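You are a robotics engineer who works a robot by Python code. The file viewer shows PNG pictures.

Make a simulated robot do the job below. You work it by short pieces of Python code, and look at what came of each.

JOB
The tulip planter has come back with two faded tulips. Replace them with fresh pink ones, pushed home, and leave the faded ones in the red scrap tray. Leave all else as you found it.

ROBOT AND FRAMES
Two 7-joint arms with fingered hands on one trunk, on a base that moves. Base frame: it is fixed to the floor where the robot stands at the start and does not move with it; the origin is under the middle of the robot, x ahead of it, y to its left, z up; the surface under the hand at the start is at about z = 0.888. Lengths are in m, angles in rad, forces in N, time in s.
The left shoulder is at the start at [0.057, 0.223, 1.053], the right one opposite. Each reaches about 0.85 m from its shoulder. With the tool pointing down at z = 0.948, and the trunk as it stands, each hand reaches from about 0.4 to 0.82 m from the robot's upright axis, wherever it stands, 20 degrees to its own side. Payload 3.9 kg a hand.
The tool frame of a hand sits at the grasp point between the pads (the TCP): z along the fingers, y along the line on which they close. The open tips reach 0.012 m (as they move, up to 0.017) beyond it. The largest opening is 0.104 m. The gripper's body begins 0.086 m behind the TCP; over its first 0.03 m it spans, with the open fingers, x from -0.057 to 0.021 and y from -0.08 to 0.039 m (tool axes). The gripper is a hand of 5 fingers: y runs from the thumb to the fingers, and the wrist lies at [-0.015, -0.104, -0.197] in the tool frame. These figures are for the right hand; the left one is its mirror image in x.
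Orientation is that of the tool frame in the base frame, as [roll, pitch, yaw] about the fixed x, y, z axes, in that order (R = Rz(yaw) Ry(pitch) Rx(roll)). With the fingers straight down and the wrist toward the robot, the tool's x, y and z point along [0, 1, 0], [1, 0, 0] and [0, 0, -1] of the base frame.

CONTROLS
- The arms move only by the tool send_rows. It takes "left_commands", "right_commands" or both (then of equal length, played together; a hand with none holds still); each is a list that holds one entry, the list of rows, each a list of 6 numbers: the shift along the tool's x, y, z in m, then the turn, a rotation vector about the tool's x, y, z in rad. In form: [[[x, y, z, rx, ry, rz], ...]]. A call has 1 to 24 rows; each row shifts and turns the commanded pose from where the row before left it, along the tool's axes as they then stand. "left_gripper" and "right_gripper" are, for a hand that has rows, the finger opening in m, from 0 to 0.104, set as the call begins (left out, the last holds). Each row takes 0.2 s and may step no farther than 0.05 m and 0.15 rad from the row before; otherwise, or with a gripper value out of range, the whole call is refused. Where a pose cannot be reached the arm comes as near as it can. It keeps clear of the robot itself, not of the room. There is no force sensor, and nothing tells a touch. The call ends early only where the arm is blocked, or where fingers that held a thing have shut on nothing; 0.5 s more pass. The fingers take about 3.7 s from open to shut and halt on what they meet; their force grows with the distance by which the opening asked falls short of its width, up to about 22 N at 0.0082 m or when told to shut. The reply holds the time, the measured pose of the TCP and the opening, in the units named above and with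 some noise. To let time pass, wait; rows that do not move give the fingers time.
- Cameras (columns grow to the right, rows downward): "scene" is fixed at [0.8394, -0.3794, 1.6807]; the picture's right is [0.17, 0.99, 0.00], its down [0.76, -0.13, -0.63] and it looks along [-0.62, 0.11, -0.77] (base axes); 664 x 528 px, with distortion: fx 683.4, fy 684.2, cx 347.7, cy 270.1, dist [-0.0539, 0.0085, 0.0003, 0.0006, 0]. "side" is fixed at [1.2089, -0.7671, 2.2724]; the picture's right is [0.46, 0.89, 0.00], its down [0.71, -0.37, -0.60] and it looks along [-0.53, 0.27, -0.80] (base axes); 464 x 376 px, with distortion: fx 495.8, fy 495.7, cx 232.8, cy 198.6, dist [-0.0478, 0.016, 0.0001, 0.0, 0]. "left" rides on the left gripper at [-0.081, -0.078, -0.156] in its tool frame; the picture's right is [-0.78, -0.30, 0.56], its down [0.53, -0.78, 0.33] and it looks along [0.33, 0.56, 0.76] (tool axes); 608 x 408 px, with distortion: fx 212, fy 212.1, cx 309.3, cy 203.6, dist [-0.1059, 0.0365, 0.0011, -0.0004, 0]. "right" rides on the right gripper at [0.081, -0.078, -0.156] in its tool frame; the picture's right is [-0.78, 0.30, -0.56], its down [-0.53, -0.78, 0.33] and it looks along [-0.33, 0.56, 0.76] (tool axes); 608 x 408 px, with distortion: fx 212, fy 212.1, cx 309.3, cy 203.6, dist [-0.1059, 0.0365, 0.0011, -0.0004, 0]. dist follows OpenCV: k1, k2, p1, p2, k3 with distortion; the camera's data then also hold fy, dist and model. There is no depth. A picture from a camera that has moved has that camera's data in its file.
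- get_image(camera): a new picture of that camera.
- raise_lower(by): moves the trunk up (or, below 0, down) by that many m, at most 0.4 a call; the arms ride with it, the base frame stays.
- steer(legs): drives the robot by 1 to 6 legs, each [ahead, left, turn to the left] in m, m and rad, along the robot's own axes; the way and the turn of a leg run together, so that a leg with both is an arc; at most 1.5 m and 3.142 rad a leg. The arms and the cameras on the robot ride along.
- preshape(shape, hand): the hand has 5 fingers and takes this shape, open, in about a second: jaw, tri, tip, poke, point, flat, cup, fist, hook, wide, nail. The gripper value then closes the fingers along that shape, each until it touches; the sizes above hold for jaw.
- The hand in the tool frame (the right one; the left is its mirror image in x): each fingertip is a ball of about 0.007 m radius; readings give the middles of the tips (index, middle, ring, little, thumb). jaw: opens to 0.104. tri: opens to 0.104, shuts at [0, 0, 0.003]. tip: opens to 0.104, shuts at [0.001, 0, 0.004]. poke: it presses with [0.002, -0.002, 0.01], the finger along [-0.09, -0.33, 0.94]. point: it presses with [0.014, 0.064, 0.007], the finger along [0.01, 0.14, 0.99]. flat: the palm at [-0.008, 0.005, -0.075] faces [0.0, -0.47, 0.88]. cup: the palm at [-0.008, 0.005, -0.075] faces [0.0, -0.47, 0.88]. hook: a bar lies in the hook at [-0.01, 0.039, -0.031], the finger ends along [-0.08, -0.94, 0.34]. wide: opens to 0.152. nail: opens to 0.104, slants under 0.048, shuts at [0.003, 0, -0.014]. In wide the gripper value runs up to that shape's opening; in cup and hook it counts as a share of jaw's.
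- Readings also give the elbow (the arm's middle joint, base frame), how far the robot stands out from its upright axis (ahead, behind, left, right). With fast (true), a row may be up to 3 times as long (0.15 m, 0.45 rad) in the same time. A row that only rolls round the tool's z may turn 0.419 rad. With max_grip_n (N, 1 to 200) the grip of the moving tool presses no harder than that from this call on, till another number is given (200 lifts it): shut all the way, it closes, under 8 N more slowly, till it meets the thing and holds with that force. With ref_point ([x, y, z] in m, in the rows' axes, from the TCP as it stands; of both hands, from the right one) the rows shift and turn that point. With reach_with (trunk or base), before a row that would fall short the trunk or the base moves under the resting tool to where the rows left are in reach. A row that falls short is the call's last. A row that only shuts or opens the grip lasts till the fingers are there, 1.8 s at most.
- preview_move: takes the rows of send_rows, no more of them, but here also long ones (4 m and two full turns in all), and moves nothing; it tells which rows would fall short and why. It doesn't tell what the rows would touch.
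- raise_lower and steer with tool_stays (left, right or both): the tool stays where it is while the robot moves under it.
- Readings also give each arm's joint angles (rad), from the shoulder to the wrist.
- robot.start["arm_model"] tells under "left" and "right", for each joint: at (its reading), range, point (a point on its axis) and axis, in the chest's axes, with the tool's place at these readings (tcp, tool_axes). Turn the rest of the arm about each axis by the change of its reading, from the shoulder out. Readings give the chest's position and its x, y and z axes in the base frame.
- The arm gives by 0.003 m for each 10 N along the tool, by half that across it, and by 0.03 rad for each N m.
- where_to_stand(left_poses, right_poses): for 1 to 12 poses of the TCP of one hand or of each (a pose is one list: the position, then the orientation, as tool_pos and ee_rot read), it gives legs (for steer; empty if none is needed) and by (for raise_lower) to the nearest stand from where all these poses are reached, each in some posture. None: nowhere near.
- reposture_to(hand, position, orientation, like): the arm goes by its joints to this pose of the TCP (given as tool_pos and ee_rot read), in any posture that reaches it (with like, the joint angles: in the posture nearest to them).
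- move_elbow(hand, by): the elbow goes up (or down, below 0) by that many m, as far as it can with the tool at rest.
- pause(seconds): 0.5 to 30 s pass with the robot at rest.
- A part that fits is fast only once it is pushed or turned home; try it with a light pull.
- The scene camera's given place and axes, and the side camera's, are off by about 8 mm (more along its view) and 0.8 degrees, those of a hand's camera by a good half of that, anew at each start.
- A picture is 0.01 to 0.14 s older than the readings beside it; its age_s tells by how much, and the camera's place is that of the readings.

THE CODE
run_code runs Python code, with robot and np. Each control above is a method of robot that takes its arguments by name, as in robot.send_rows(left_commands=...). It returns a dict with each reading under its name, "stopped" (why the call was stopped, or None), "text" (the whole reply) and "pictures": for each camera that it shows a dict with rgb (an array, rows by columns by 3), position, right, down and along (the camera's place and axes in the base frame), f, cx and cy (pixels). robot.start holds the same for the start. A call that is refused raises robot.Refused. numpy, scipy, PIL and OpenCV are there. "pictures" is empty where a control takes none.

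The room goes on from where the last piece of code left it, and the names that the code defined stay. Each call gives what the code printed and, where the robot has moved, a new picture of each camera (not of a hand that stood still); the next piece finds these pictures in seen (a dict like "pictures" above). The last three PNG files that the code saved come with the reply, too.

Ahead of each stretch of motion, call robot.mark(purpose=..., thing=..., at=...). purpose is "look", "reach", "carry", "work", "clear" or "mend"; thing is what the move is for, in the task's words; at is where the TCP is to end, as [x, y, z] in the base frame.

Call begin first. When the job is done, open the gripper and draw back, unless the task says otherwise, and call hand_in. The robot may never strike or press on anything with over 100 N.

Request:
begin()

```text
The code runs in /workdir/runs/start0.
t: 0.0
left_tool_pos: [0.4999, -0.0596, 1.0519]
left_ee_rot: [-3.141, -0.002, 1.571]
left_grip_width: 0.1037
left_shape: jaw
left_fingertips: [[-0.0064, 0.0578, 0.0023], [0.0101, 0.0586, 0.0038], [0.0284, 0.06, 0.0001], [0.0429, 0.0566, -0.0192], [0.0, -0.0591, 0.0016]]
left_joint angles: [1.876, 0.058, -1.091, 1.574, 1.023, -1.962, 1.281]
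left_elbow: [0.3798, 0.2263, 1.1064]
right_tool_pos: [0.3292, -0.3403, 1.1441]
right_ee_rot: [-3.139, 0.002, 1.571]
right_grip_width: 0.1037
right_shape: jaw
right_fingertips: [[0.0063, 0.0577, 0.0033], [-0.0109, 0.0595, 0.0034], [-0.0278, 0.0595, 0.0002], [-0.0425, 0.0576, -0.0191], [-0.0007, -0.0581, 0.0021]]
right_joint angles: [0.59, 2.019, 0.419, 2.066, 2.035, -1.51, 0.623]
right_elbow: [0.0126, -0.515, 1.1937]
trunk travel left (down, up): [-0.177, 0.215]
robot x, y, heading: [-0.0003, -0.001, -0.005]
stands out: [0.576, 0.423, 0.288, 0.596]
chest position: [0.0186, -0.0021, 1.0593]
chest axes: [[0.9863, 0.0003, -0.1647], [0.0, 1.0, 0.002], [0.1647, -0.002, 0.9863]]
at 0 s; pictures: scene, right, left, side
```

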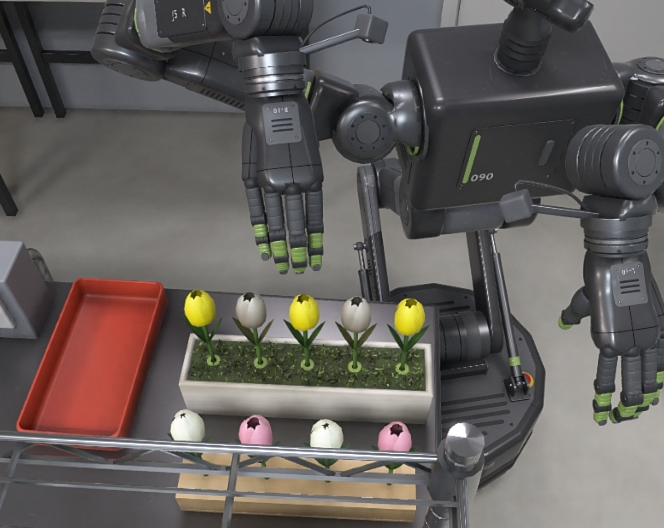

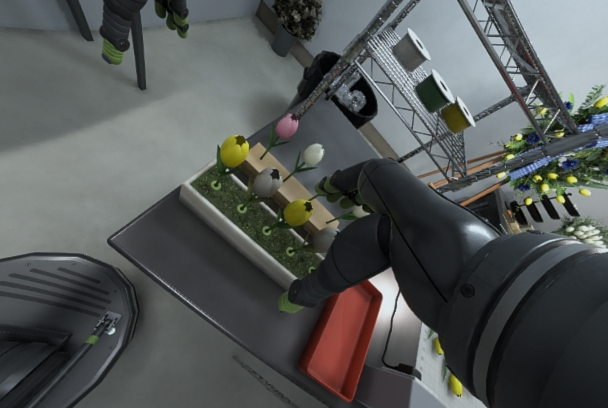

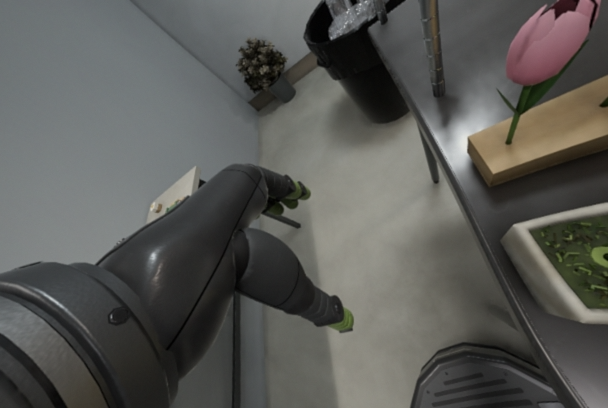

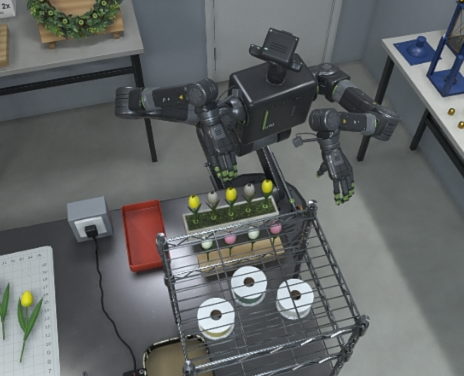

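```python
import cv2, os
from PIL import Image
print(robot.start.keys())
P=robot.start['pictures']
for k,v in P.items():
    print(k,{a:(b if a!='rgb' else b.shape) for a,b in v.items()})
print(robot.start['arm_model'])
def crop(p,box,s,name):
    im=Image.fromarray(np.asarray(p['rgb']).astype(np.uint8)).crop(box)
    im=im.resize((im.width*s,im.height*s),Image.BICUBIC); im.save(name)
crop(P['scene'],(160,270,460,528),4,'a.png')
crop(P['right'],(170,90,400,320),5,'b.png')
crop(P['side'],(110,170,380,376),4,'c.png')
```

```text
dict_keys(['stopped', 'text', 't', 'left_tool_pos', 'left_ee_rot', 'left_grip_width', 'left_shape', 'left_fingertips', 'left_joint angles', 'left_elbow', 'right_tool_pos', 'right_ee_rot', 'right_grip_width', 'right_shape', 'right_fingertips', 'right_joint angles', 'right_elbow', 'trunk travel left (down, up)', 'robot x, y, heading', 'stands out', 'chest position', 'chest axes', 'pictures', 'arm_model'])
scene {'position': array([ 0.8394, -0.3794,  1.6807]), 'right': array([0.1685, 0.9857, 0.    ]), 'down': array([ 0.7622, -0.1303, -0.6341]), 'along': array([-0.625 ,  0.1069, -0.7733]), 'f': 683.4, 'cx': 347.7, 'cy': 270.1, 'fy': 684.2, 'dist': array([-0.0539,  0.0085,  0.0003,  0.0006,  0.    ]), 'model': 'radial', 'age_s': 0.13, 'rgb': (528, 664, 3)}
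right {'position': array([ 0.2501, -0.2599,  1.2995]), 'right': array([ 0.2965, -0.7763,  0.5563]), 'down': array([-0.7767, -0.535 , -0.3326]), 'along': array([ 0.5558, -0.3334, -0.7615]), 'f': 212.0, 'cx': 309.3, 'cy': 203.6, 'fy': 212.1, 'dist': array([-0.1059,  0.0365,  0.0011, -0.0004,  0.    ]), 'model': 'radial', 'age_s': 0.123, 'rgb': (408, 608, 3)}
left {'position': array([ 0.4233, -0.1416,  1.208 ]), 'right': array([-0.2951, -0.7759, -0.5575]), 'down': array([-0.7774,  0.5343, -0.332 ]), 'along': array([ 0.5555,  0.3355, -0.7609]), 'f': 212.0, 'cx': 309.3, 'cy': 203.6, 'fy': 212.1, 'dist': array([-0.1059,  0.0365,  0.0011, -0.0004,  0.    ]), 'model': 'radial', 'age_s': 0.096, 'rgb': (408, 608, 3)}
side {'position': array([ 1.2089, -0.7671,  2.2724]), 'right': array([0.4571, 0.8894, 0.    ]), 'down': array([ 0.7141, -0.367 , -0.5961]), 'along': array([-0.5302,  0.2725, -0.8029]), 'f': 495.8, 'cx': 232.8, 'cy': 198.6, 'fy': 495.7, 'dist': array([-0.0478,  0.016 ,  0.0001,  0.    ,  0.    ]), 'model': 'radial', 'age_s': 0.106, 'rgb': (376, 464, 3)}
{'left': {'at': [1.87553, 0.05707, -1.09083, 1.57411, 1.02241, -1.96123, 1.28125], 'range': [[-1.15192, 2.96706], [-0.40143, 2.56563], [-2.56563, 2.56563], [0.03491, 2.51327], [-2.86234, 2.86234], [-2.00713, 2.00713], [-3.00197, 3.00197]], 'point': [[0.039, 0.1556, 0.0002], [0.039, 0.2252, 0.0001], [0.1326, 0.2308, 0.0296], [0.3491, 0.2263, 0.1076], [0.359, 0.1417, 0.1578], [0.3397, -0.0402, 0.2516], [0.3796, -0.0403, 0.2137]], 'axis': [[-0.0003, -1.0, 0.002], [-0.3009, 0.002, 0.9537], [-0.9521, -0.0574, -0.3003], [0.2919, -0.4627, -0.8371], [0.094, 0.8848, -0.4563], [-0.6601, -0.2877, -0.6939], [-0.725, 0.0022, 0.6888]], 'slides': [False, False, False, False, False, False, False], 'tcp': [0.4751, -0.0558, 0.0743], 'tool_axes':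 [[0.0001, 1.0, -0.0031], [0.9864, 0.0005, 0.1645], [0.1645, -0.0031, -0.9864]]}, 'right': {'at': [0.59027, 2.01847, 0.41853, 2.06647, 2.03436, -1.50936, 0.62361], 'range': [[-1.15192, 2.96706], [-0.40143, 2.56563], [-2.56563, 2.56563], [0.03491, 2.51327], [-2.86234, 2.86234], [-2.00713, 2.00713], [-3.00197, 3.00197]], 'point': [[0.0389, -0.1514, 0.0008], [0.0388, -0.2209, 0.0009], [0.0151, -0.3095, 0.0364], [-0.0292, -0.5125, 0.1355], [0.0301, -0.4701, 0.2022], [0.154, -0.3499, 0.3139], [0.1939, -0.35, 0.2761]], 'axis': [[-0.0003, -1.0, 0.002], [-0.8302, -0.0008, -0.5574], [-0.2416, -0.9007, 0.3612], [-0.7964, 0.3967, 0.4565], [0.6026, 0.5844, 0.5434], [0.4019, -0.8105, 0.426], [0.7251, -0.0024, -0.6886]], 'slides': [False, False, False, False, False, False, False], 'tcp': [0.2895, -0.3355, 0.1365], 'tool_axes': [[0.0003, 1.0, -0.0031], [0.9863, 0.0002, 0.1647], [0.1647, -0.0031, -0.9863]]}}
at 0 s; pictures: a.png, b.png, c.png
```

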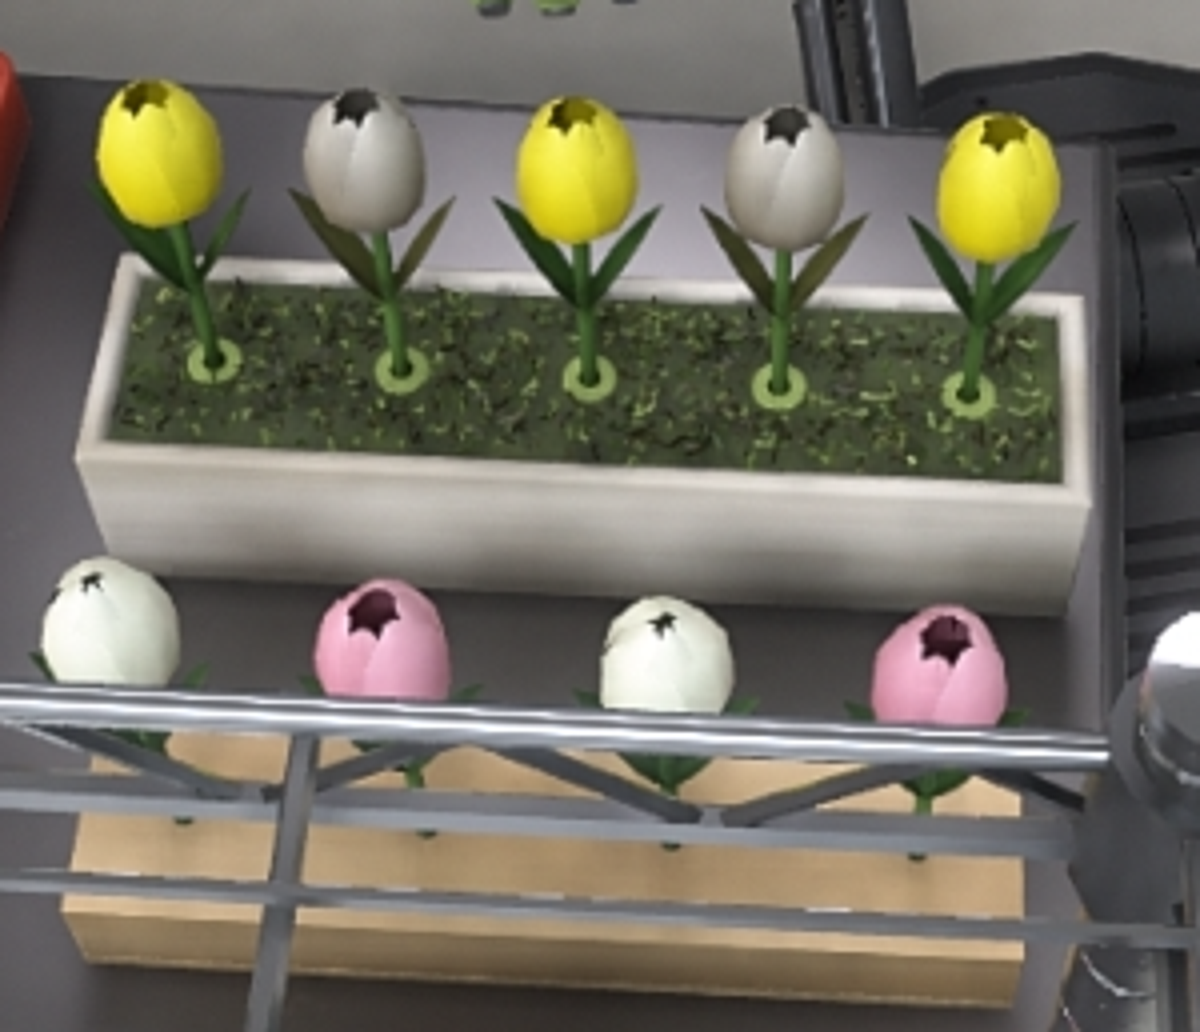

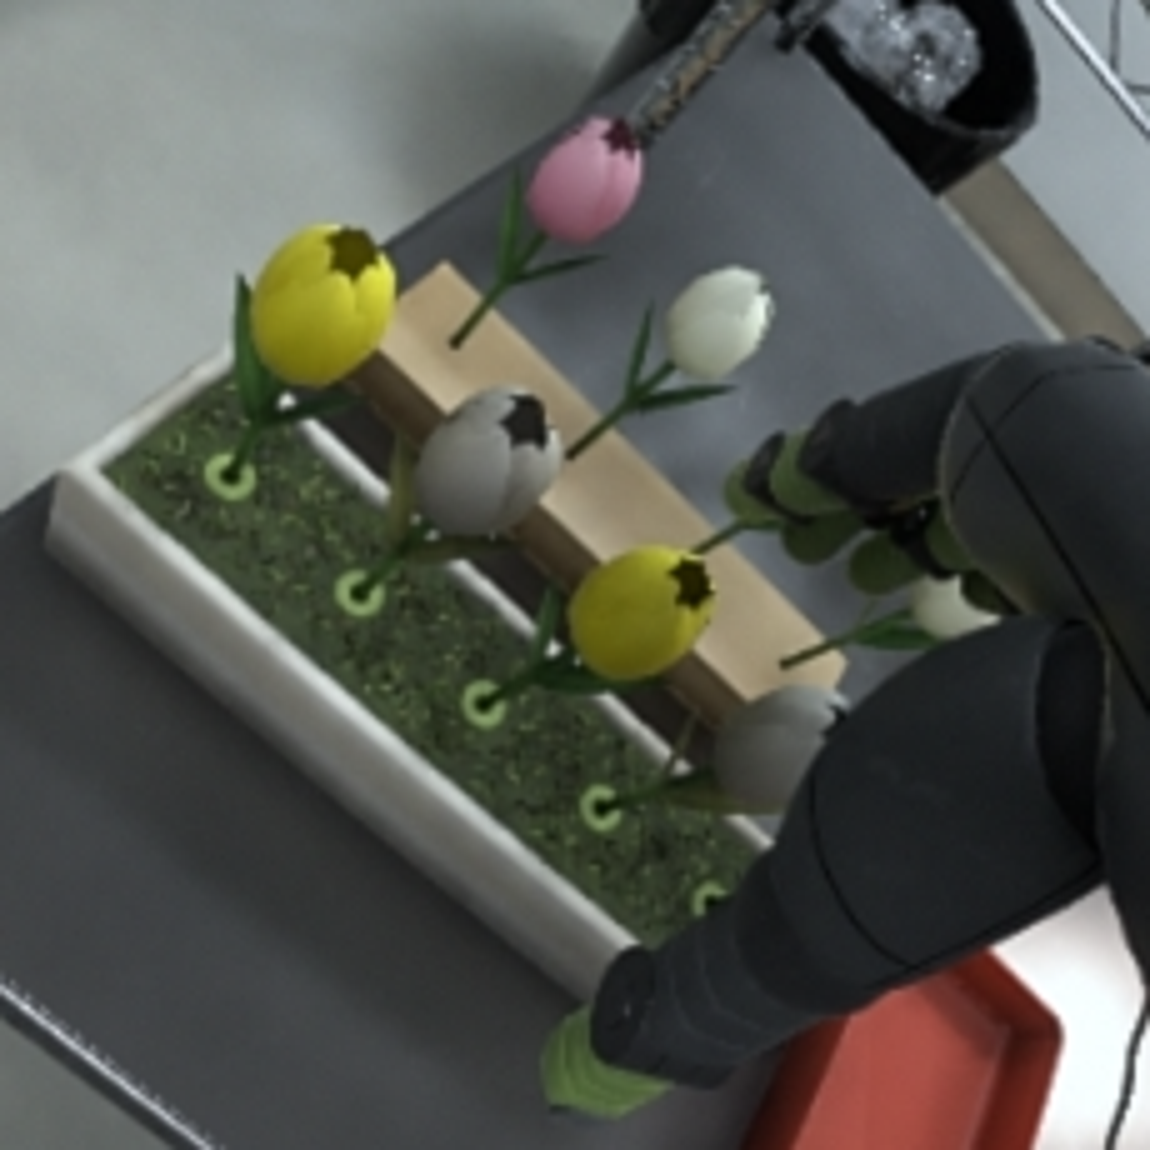

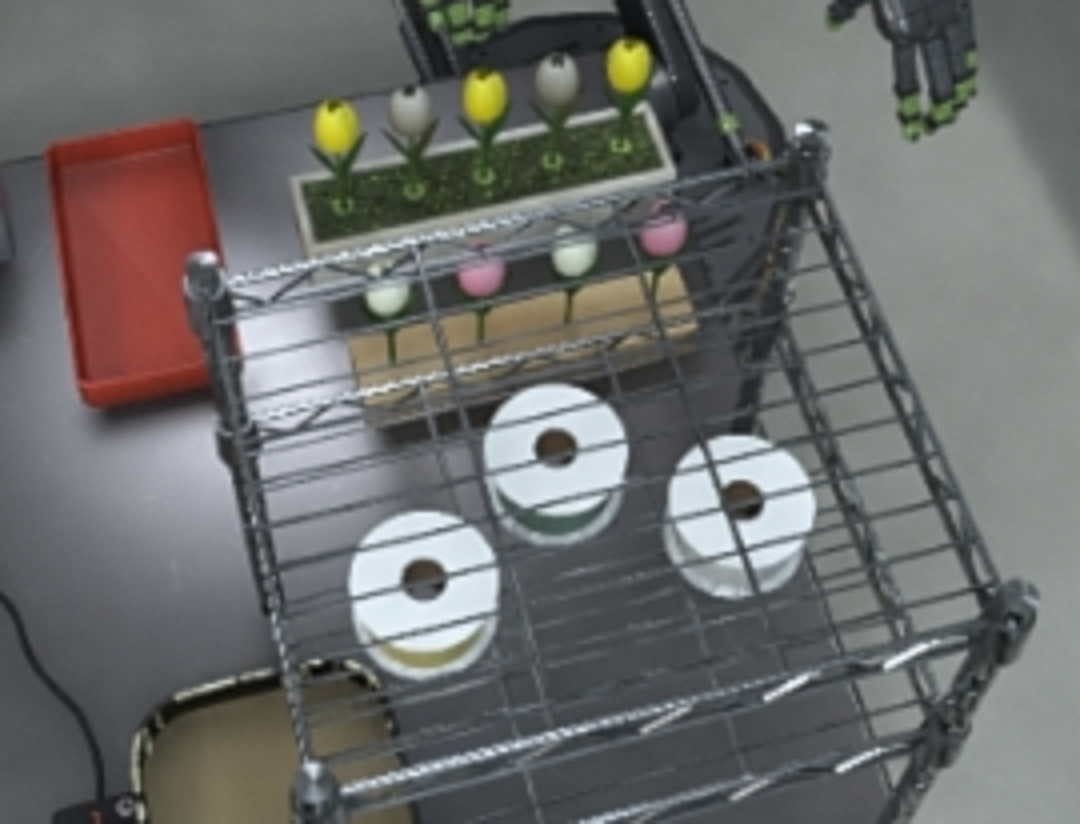

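```python
def grab(cam,n=8):
    acc=None
    for i in range(n):
        r=robot.get_image(camera=cam)
        p=r['pictures'][cam]
        a=np.asarray(p['rgb']).astype(float)
        acc=a if acc is None else acc+a
        if i==0: ps=[]
        ps.append(p)
    q=dict(p); q['rgb']=(acc/n)
    for k in ['position','right','down','along']:
        q[k]=np.mean([x[k] for x in ps],0)
    return q
A={c:grab(c,6) for c in ['scene','side','right','left']}
print(robot.get_image(camera='right')['text'])
crop(A['left'],(400,0,608,340),3,'a.png')
crop(A['right'],(260,0,608,260),3,'b.png')
crop(A['scene'],(0,230,520,528),2,'c.png')
```

```text
taken
at 0 s; pictures: a.png, b.png, c.png
```

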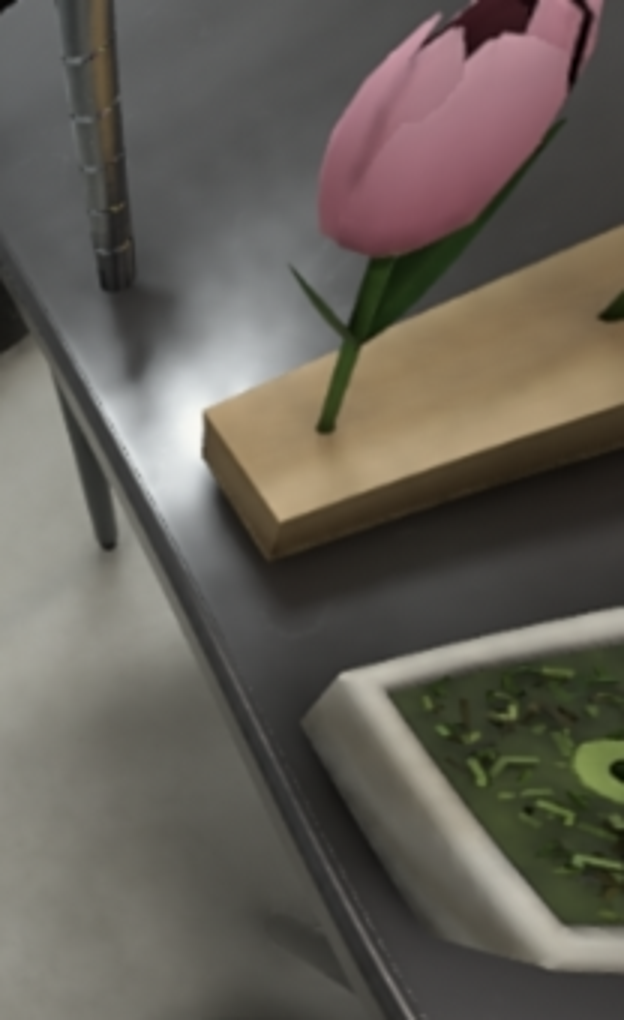

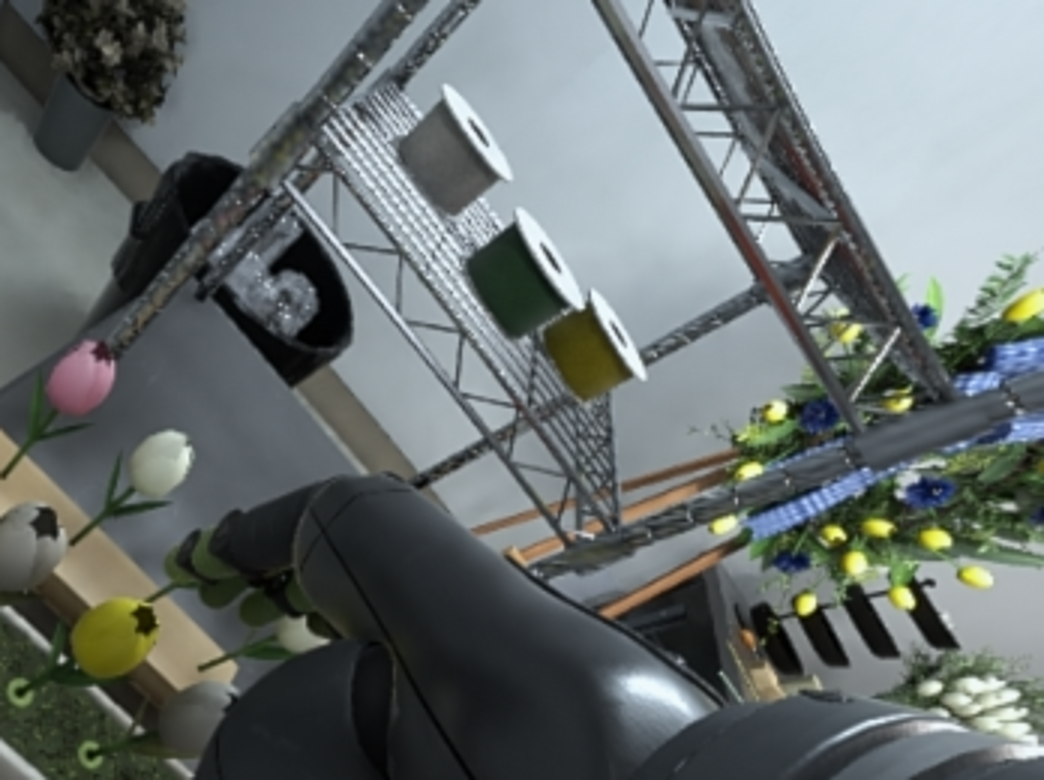

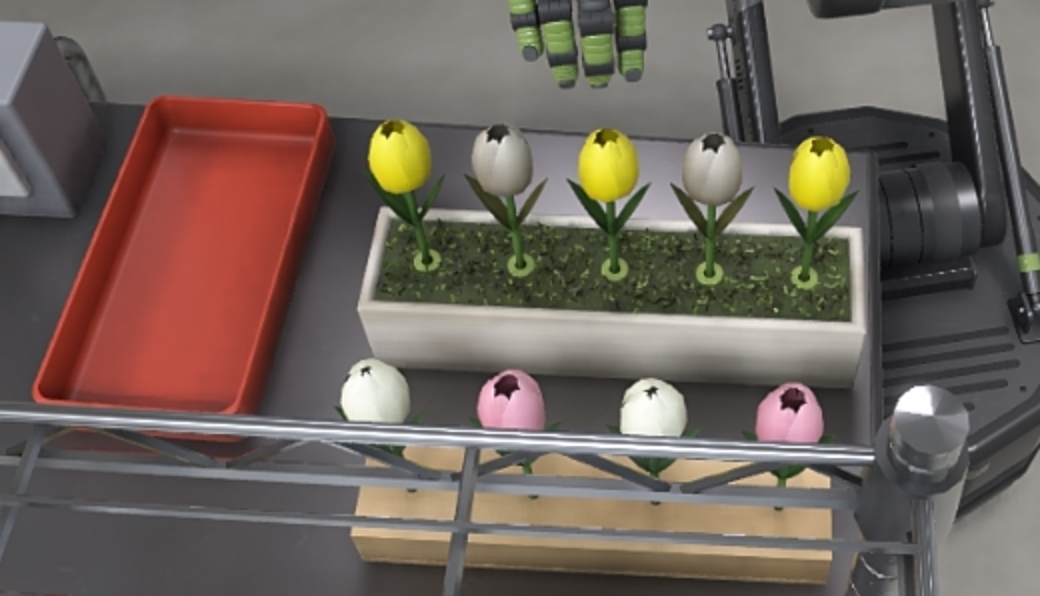

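```python
from scipy.spatial.transform import Rotation as Rot
from scipy.optimize import least_squares
np.set_printoptions(precision=4,suppress=True,linewidth=160)
def Kd(p): return np.array([[p['f'],0,p['cx']],[0,p['fy'],p['cy']],[0,0,1.]]),np.array(p['dist'],float)
def Rc(p):
    R=np.array([p['right'],p['down'],p['along']]).T
    U,_,V=np.linalg.svd(R); return U@V
def ray(p,uv):
    K,d=Kd(p)
    x=cv2.undistortPointsIter(np.array([[uv]],float),K,d,None,None,(3,100,1e-9))[0,0]
    v=Rc(p)@np.array([x[0],x[1],1]); return np.array(p['position'],float),v/np.linalg.norm(v)
def proj(p,X):
    X=np.atleast_2d(X); K,d=Kd(p)
    Y=(X-p['position'])@Rc(p)
    x=Y[:,0]/Y[:,2];y=Y[:,1]/Y[:,2];r2=x*x+y*y
    k=1+d[0]*r2+d[1]*r2**2+d[4]*r2**3
    xd=x*k+2*d[2]*x*y+d[3]*(r2+2*x*x); yd=y*k+d[2]*(r2+2*y*y)+2*d[3]*x*y
    return np.stack([K[0,0]*xd+K[0,2],K[1,1]*yd+K[1,2]],1)
def tri(obs):
    M=np.zeros((3,3));b=np.zeros(3)
    for p,uv in obs:
        o,v=ray(p,uv);Q=np.eye(3)-np.outer(v,v);M+=Q;b+=Q@o
    X=np.linalg.solve(M,b)
    return X,[np.round(proj(p,X)[0]-uv,1) for p,uv in obs]
def onz(p,uv,z):
    o,v=ray(p,uv);return o+v*(z-o[2])/v[2]
def cp(x0,y0,s): return lambda X,Y:np.array([x0+(X+.5)/s-.5,y0+(Y+.5)/s-.5])
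sc=cp(160,270,4);rc=cp(170,90,5);dc=cp(110,170,4);lc=cp(400,0,3);r2=cp(260,0,3);s2=cp(0,230,2)
O={
's1':dict(scene=sc(214,361),right=rc(712,902),side=dc(343,206)),
's2':dict(scene=sc(401,370),right=rc(602,808),side=dc(414,190)),
's3':dict(scene=sc(589,378),right=rc(485,704),side=dc(484,176)),
's4':dict(scene=sc(779,387),right=rc(360,593),side=dc(552,160)),
's5':dict(scene=sc(969,395),right=rc(230,476),side=dc(620,145)),
'h1':dict(scene=sc(184,820),right=rc(784,664),side=dc(393,360)),
'h2':dict(scene=sc(428,833),side=dc(481,340)),
'h3':dict(scene=sc(671,845),right=rc(569,456),side=dc(568,322)),
'h4':dict(scene=sc(917,856),right=rc(456,345),left=lc(325,430)),
't2':dict(scene=sc(355,104),side=dc(409,92)),
't3':dict(scene=sc(572,114),right=rc(692,580),side=dc(484,76)),
't4':dict(scene=sc(786,123),right=rc(526,419),side=dc(558,61)),
't5':dict(scene=sc(1002,131),right=rc(352,251),side=dc(632,46)),
'p2':dict(scene=sc(373,610),side=dc(482,252)),
'p4':dict(scene=sc(946,636),right=rc(621,136),side=dc(666,212)),
'plFL':dict(scene=sc(1089,502),left=lc(343,673),side=dc(676,172)),
'plNL':dict(scene=sc(1083,297),right=rc(62,470),left=lc(550,968),side=dc(648,101)),
'plNR':dict(scene=sc(121,255),side=dc(291,178)),
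'bFL':dict(scene=sc(1023,958),right=rc(444,261),left=lc(205,411),side=dc(697,318)),
'bNL':dict(left=lc(279,523),scene=sc(1021,790)),
'bFR':dict(scene=sc(63,909),right=rc(846,662)),
'postL':dict(scene=s2(929,412),side=dc(811,130)),
'postbase':dict(left=lc(117,285),right=rc(640,135)),
'trFL':dict(scene=s2(243,412),right=rc(985,945)),
'trFR':dict(scene=s2(36,398),right=rc(1060,1025),side=dc(80,386)),
'trNL':dict(scene=s2(326,106),side=dc(195,119)),
'trNR':dict(scene=s2(153,97),side=dc(48,147)),
}
X0={}
for k,o in O.items():
    X,e=tri([(A[c],uv) for c,uv in o.items()]);X0[k]=X;print(k,X,e)
```

```text
s1 [ 0.3714 -0.4664  0.9613] [array([1. , 0.2]), array([1.6, 2.3]), array([1.2, 0.4])]
s2 [ 0.383  -0.4098  0.9612] [array([ 0.9, -0.5]), array([1.4, 1.9]), array([1. , 0.4])]
s3 [ 0.3954 -0.3535  0.9608] [array([ 0.6, -0.4]), array([1.3, 1.7]), array([0.9, 0.2])]
s4 [ 0.4071 -0.2969  0.9607] [array([ 0.2, -1.2]), array([1.3, 1.6]), array([1.1, 0.3])]
s5 [ 0.4189 -0.2404  0.9604] [array([-0.1, -1.6]), array([1.3, 1.5]), array([1.1, 0.3])]
h1 [ 0.5016 -0.4853  0.9299] [array([ 1.9, -2.2]), array([1.6, 1.8]), array([1.4, 1.1])]
h2 [ 0.5174 -0.4194  0.9342] [array([-1.2, -2.9]), array([0.7, 0.9])]
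h3 [ 0.5311 -0.3486  0.9282] [array([ 1.5, -2.3]), array([1.4, 1.4]), array([1.1, 0.7])]
h4 [ 0.5442 -0.2812  0.9258] [array([-0.1, -3. ]), array([0.5, 2.2]), array([-6.4, -1.8])]
t2 [ 0.377  -0.4103  1.0869] [array([-0. ,  0.3]), array([-0. , -0.1])]
t3 [ 0.3953 -0.3526  1.0933] [array([0.1, 0.4]), array([1.5, 2.3]), array([ 1.1, -0.1])]
t4 [ 0.4074 -0.2962  1.093 ] [array([0.1, 0.1]), array([1.5, 2.2]), array([ 1. , -0.2])]
t5 [ 0.4194 -0.2398  1.0927] [array([-0.1,  0. ]), array([1.1, 1.5]), array([ 0.7, -0.3])]
p2 [ 0.5161 -0.4196  1.0632] [array([-0.1, -0.2]), array([0. , 0.1])]
p4 [ 0.5488 -0.2816  1.0667] [array([0.1, 0.1]), array([1.2, 1.9]), array([ 1.1, -0.4])]
plFL [ 0.4572 -0.2148  0.9553] [array([-2.6, -2. ]), array([-6.6, -0.7]), array([-0.3,  0.1])]
plNL [ 0.3872 -0.1986  0.9613] [array([-1.5, -3.7]), array([-0. ,  2.6]), array([-17.7, -12.4]), array([ 0.4, -0.4])]
plNR [ 0.3249 -0.4951  0.9607] [array([-0. , -0.7]), array([0.1, 0.3])]
bFL [ 0.5762 -0.258   0.9297] [array([-0.2, -6.1]), array([0.9, 2.4]), array([-3.6, -1.6]), array([1.1, 1.1])]
bNL [ 0.5233 -0.2496  0.9099] [array([-5.6,  0.3]), array([-4.2, -2.2])]
bFR [ 0.5259 -0.5191  0.9276] [array([3.4, 1.2]), array([1.3, 1.1])]
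postL [ 0.6877 -0.2899  1.3398] [array([-0.7, -1.1]), array([0.2, 0.2])]
postbase [ 0.6415 -0.2764  0.9781] [array([  3.3, -21.2]), array([-10.5,   3.3])]
trFL [ 0.4307 -0.5985  0.9433] [array([-13.8,  -9.6]), array([-6.4, -6.4])]
trFR [ 0.4115 -0.7083  0.9287] [array([2.4, 1.6]), array([2.4, 2.8]), array([1.5, 0.9])]
trNL [ 0.2099 -0.536   0.9286] [array([ 0. , -0.2]), array([0. , 0.1])]
trNR [ 0.1841 -0.657   0.9328] [array([ 0. , -0.3]), array([0. , 0.1])]
at 0 s; pictures: none, as the robot has not moved
```

```python
robot.mark(purpose="reach",thing="faded tulip",at=[0.383,-0.410,1.07])
st=robot.preshape(shape='tri',hand='right')
print(st['text'])
B={c:grab(c,6) for c in ['scene','side','right']}
crop(B['scene'],(200,120,380,340),5,'a.png')
crop(B['right'],(220,110,480,340),4,'b.png')
crop(B['side'],(170,110,290,230),8,'c.png')
```

```text
t: 0.9
left_tool_pos: [0.5, -0.0595, 1.0518]
left_ee_rot: [-3.141, -0.002, 1.571]
left_grip_width: 0.1037
left_shape: jaw
left_fingertips: [[-0.0064, 0.0578, 0.0023], [0.0101, 0.0586, 0.0038], [0.0284, 0.06, 0.0001], [0.0429, 0.0566, -0.0192], [0.0, -0.0591, 0.0016]]
left_joint angles: [1.876, 0.058, -1.091, 1.573, 1.023, -1.962, 1.279]
left_elbow: [0.3798, 0.2263, 1.1064]
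right_tool_pos: [0.3293, -0.3404, 1.1438]
right_ee_rot: [-3.139, 0.0, 1.571]
right_grip_width: 0.1023
right_shape: tri
right_fingertips: [[0.0074, 0.0583, 0.0025], [-0.0089, 0.0586, 0.0042], [-0.0252, -0.0067, -0.0502], [-0.0366, -0.0094, -0.0552], [-0.0007, -0.0581, 0.0021]]
right_joint angles: [0.59, 2.018, 0.417, 2.066, 2.035, -1.51, 0.623]
right_elbow: [0.0126, -0.515, 1.1937]
trunk travel left (down, up): [-0.177, 0.215]
robot x, y, heading: [-0.0003, -0.001, -0.005]
stands out: [0.577, 0.423, 0.288, 0.597]
chest position: [0.0186, -0.0021, 1.0593]
chest axes: [[0.9863, 0.0003, -0.1647], [0.0, 1.0, 0.002], [0.1647, -0.002, 0.9863]]
at 1 s; pictures: scene, side, a.png, b.png, c.png
```

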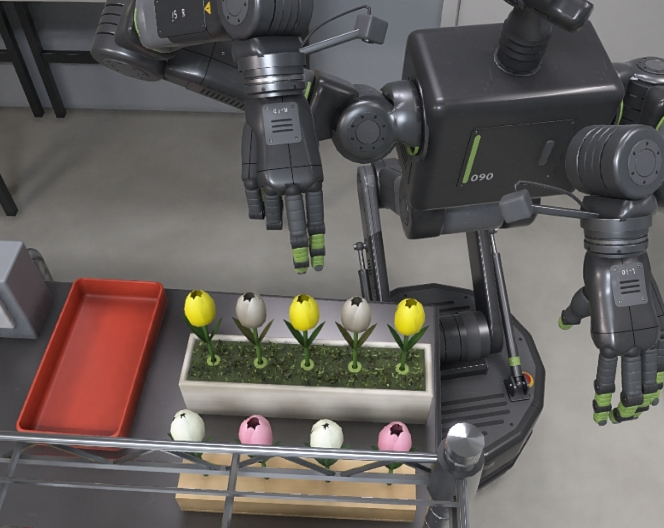

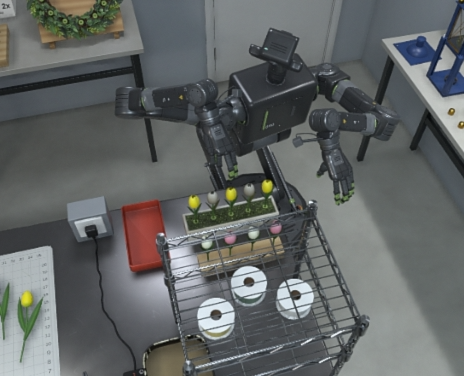

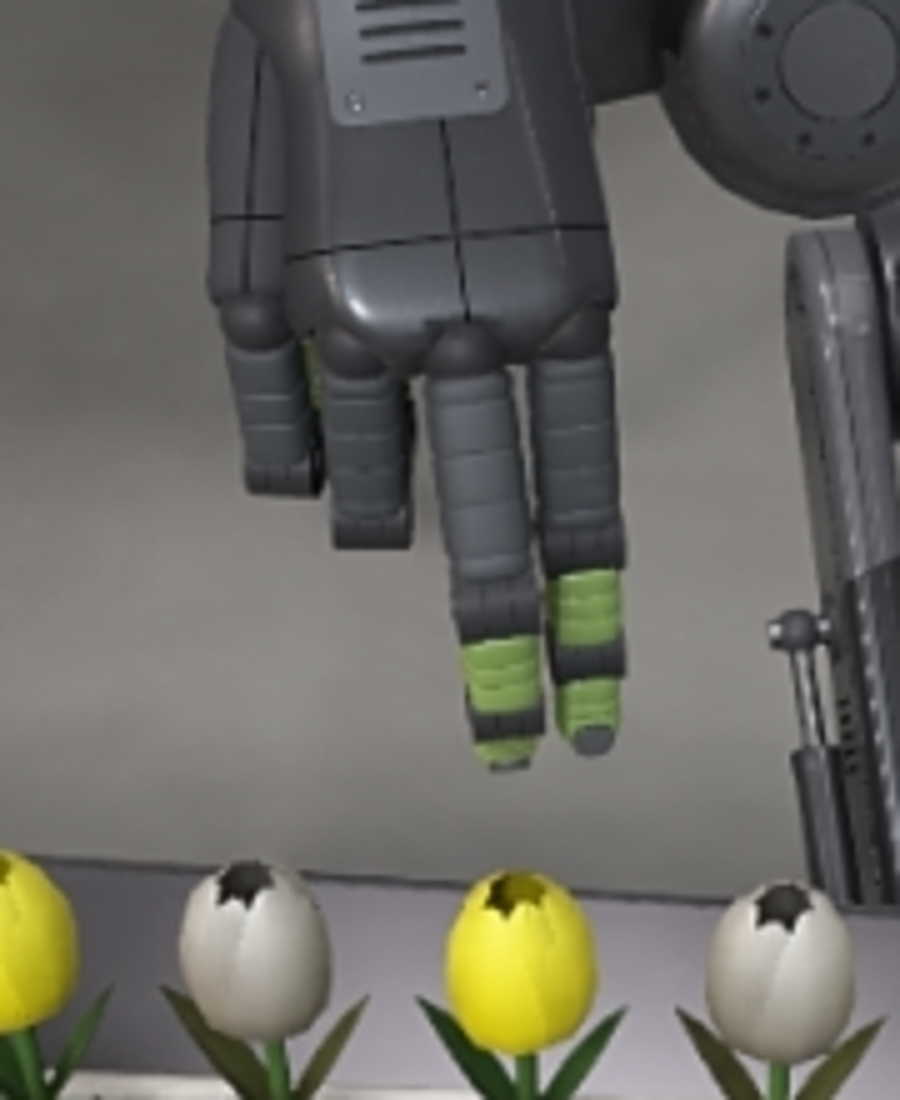

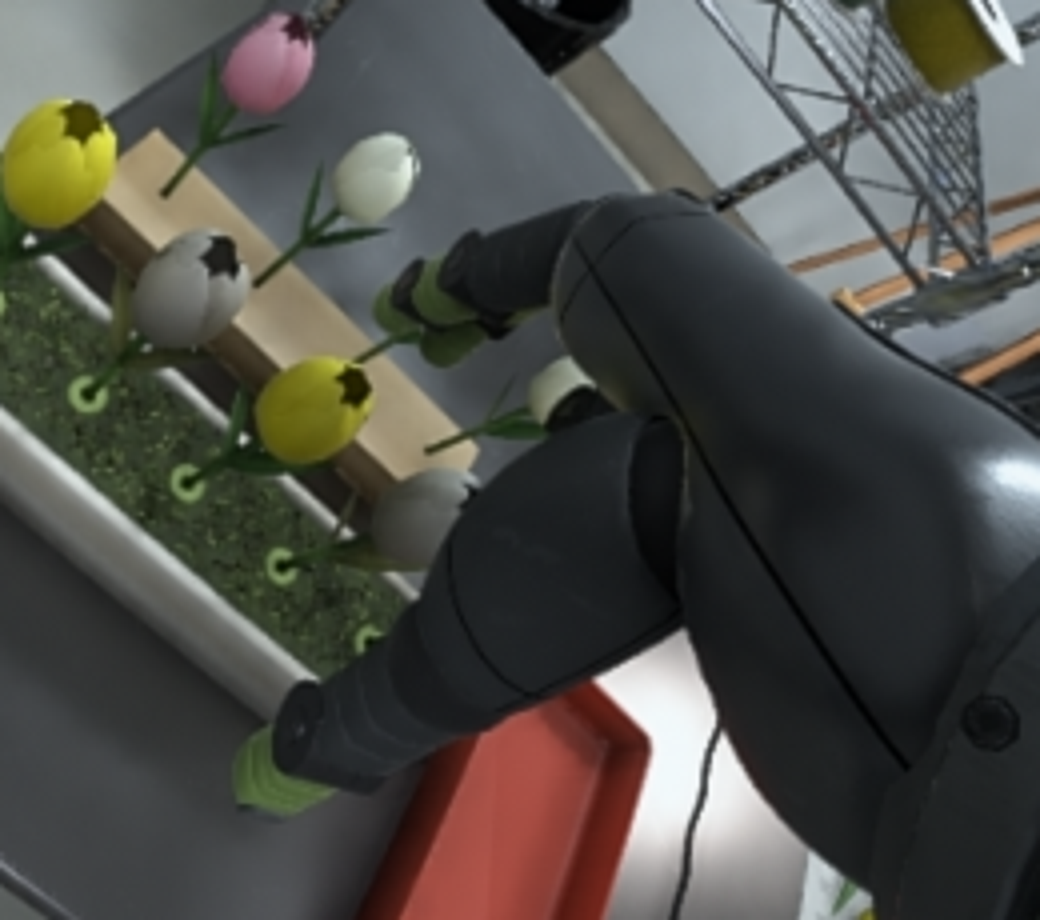

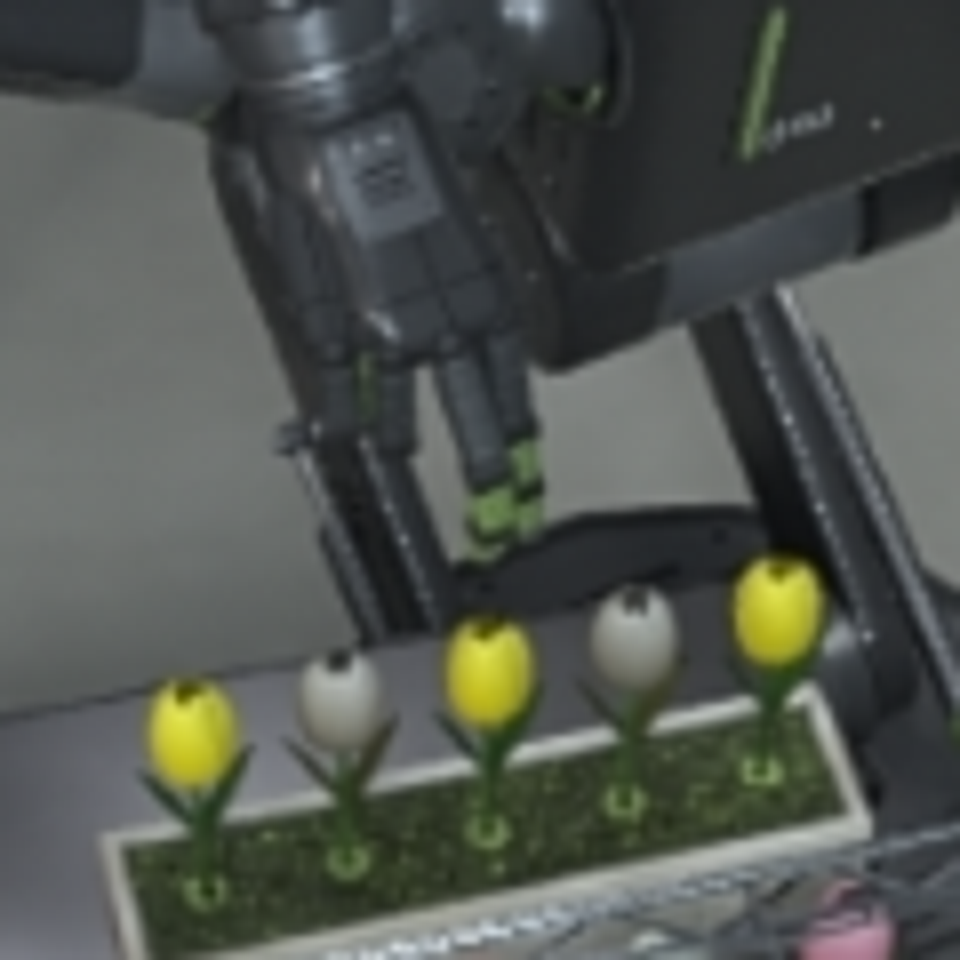

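```python
from PIL import ImageDraw
def TR(st,h='right'): return np.array(st[h+'_tool_pos']),Rot.from_euler('xyz',st[h+'_ee_rot']).as_matrix()
def view(p,box,s,name=None,balls=(),pts=(),gain=1.0,lines=(),grid=0):
    a=np.clip((np.asarray(p['rgb'])/255.)**(1/gain)*255,0,255).astype(np.uint8)
    im=Image.fromarray(a).crop(box); im=im.resize((im.width*s,im.height*s),Image.BICUBIC)
    d=ImageDraw.Draw(im)
    f=lambda uv:((uv[0]-box[0]+.5)*s-.5,(uv[1]-box[1]+.5)*s-.5)
    for X,r in balls:
        v=X-p['position'];v=v/np.linalg.norm(v);e1=np.cross(v,[0.3,0.2,1]);e1/=np.linalg.norm(e1);e2=np.cross(v,e1)
        t=np.linspace(0,2*np.pi,40);C=X+r*(np.outer(np.cos(t),e1)+np.outer(np.sin(t),e2))
        d.line([f(q) for q in proj(p,C)],fill=(255,0,0))
    for X in pts:
        x,y=f(proj(p,X)[0]);d.line([x-5,y,x+5,y],fill=(255,0,255));d.line([x,y-5,x,y+5],fill=(255,0,255))
    for L in lines: d.line([f(q) for q in proj(p,np.array(L))],fill=(0,255,255))
    if name: im.save(name)
    return im
def tips(st,h='right'):
    T,R=TR(st,h);return np.array(st[h+'_fingertips'])@R.T+T
def hcat(ims,name):
    W=sum(i.width for i in ims);H=max(i.height for i in ims);o=Image.new('RGB',(W,H));x=0
    for i in ims:o.paste(i,(x,0));x+=i.width
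    o.save(name)
bl=[(x,0.007) for x in tips(st)[[0,1,4]]];bL=[(x,0.007) for x in tips(st,'left')]
hcat([view(B['scene'],(280,225,340,290),10,balls=bl),view(B['scene'],(545,300,664,440),6,balls=bL)],'a.png')
view(B['right'],(265,160,365,330),6,'b.png',balls=bl,gain=1.4)
hcat([view(A['left'],(265,165,365,340),5,balls=bL,gain=1.4),view(B['side'],(305,155,365,215),10,balls=bL)],'c.png')
```

```text
at 1 s; pictures: a.png, b.png, c.png
```

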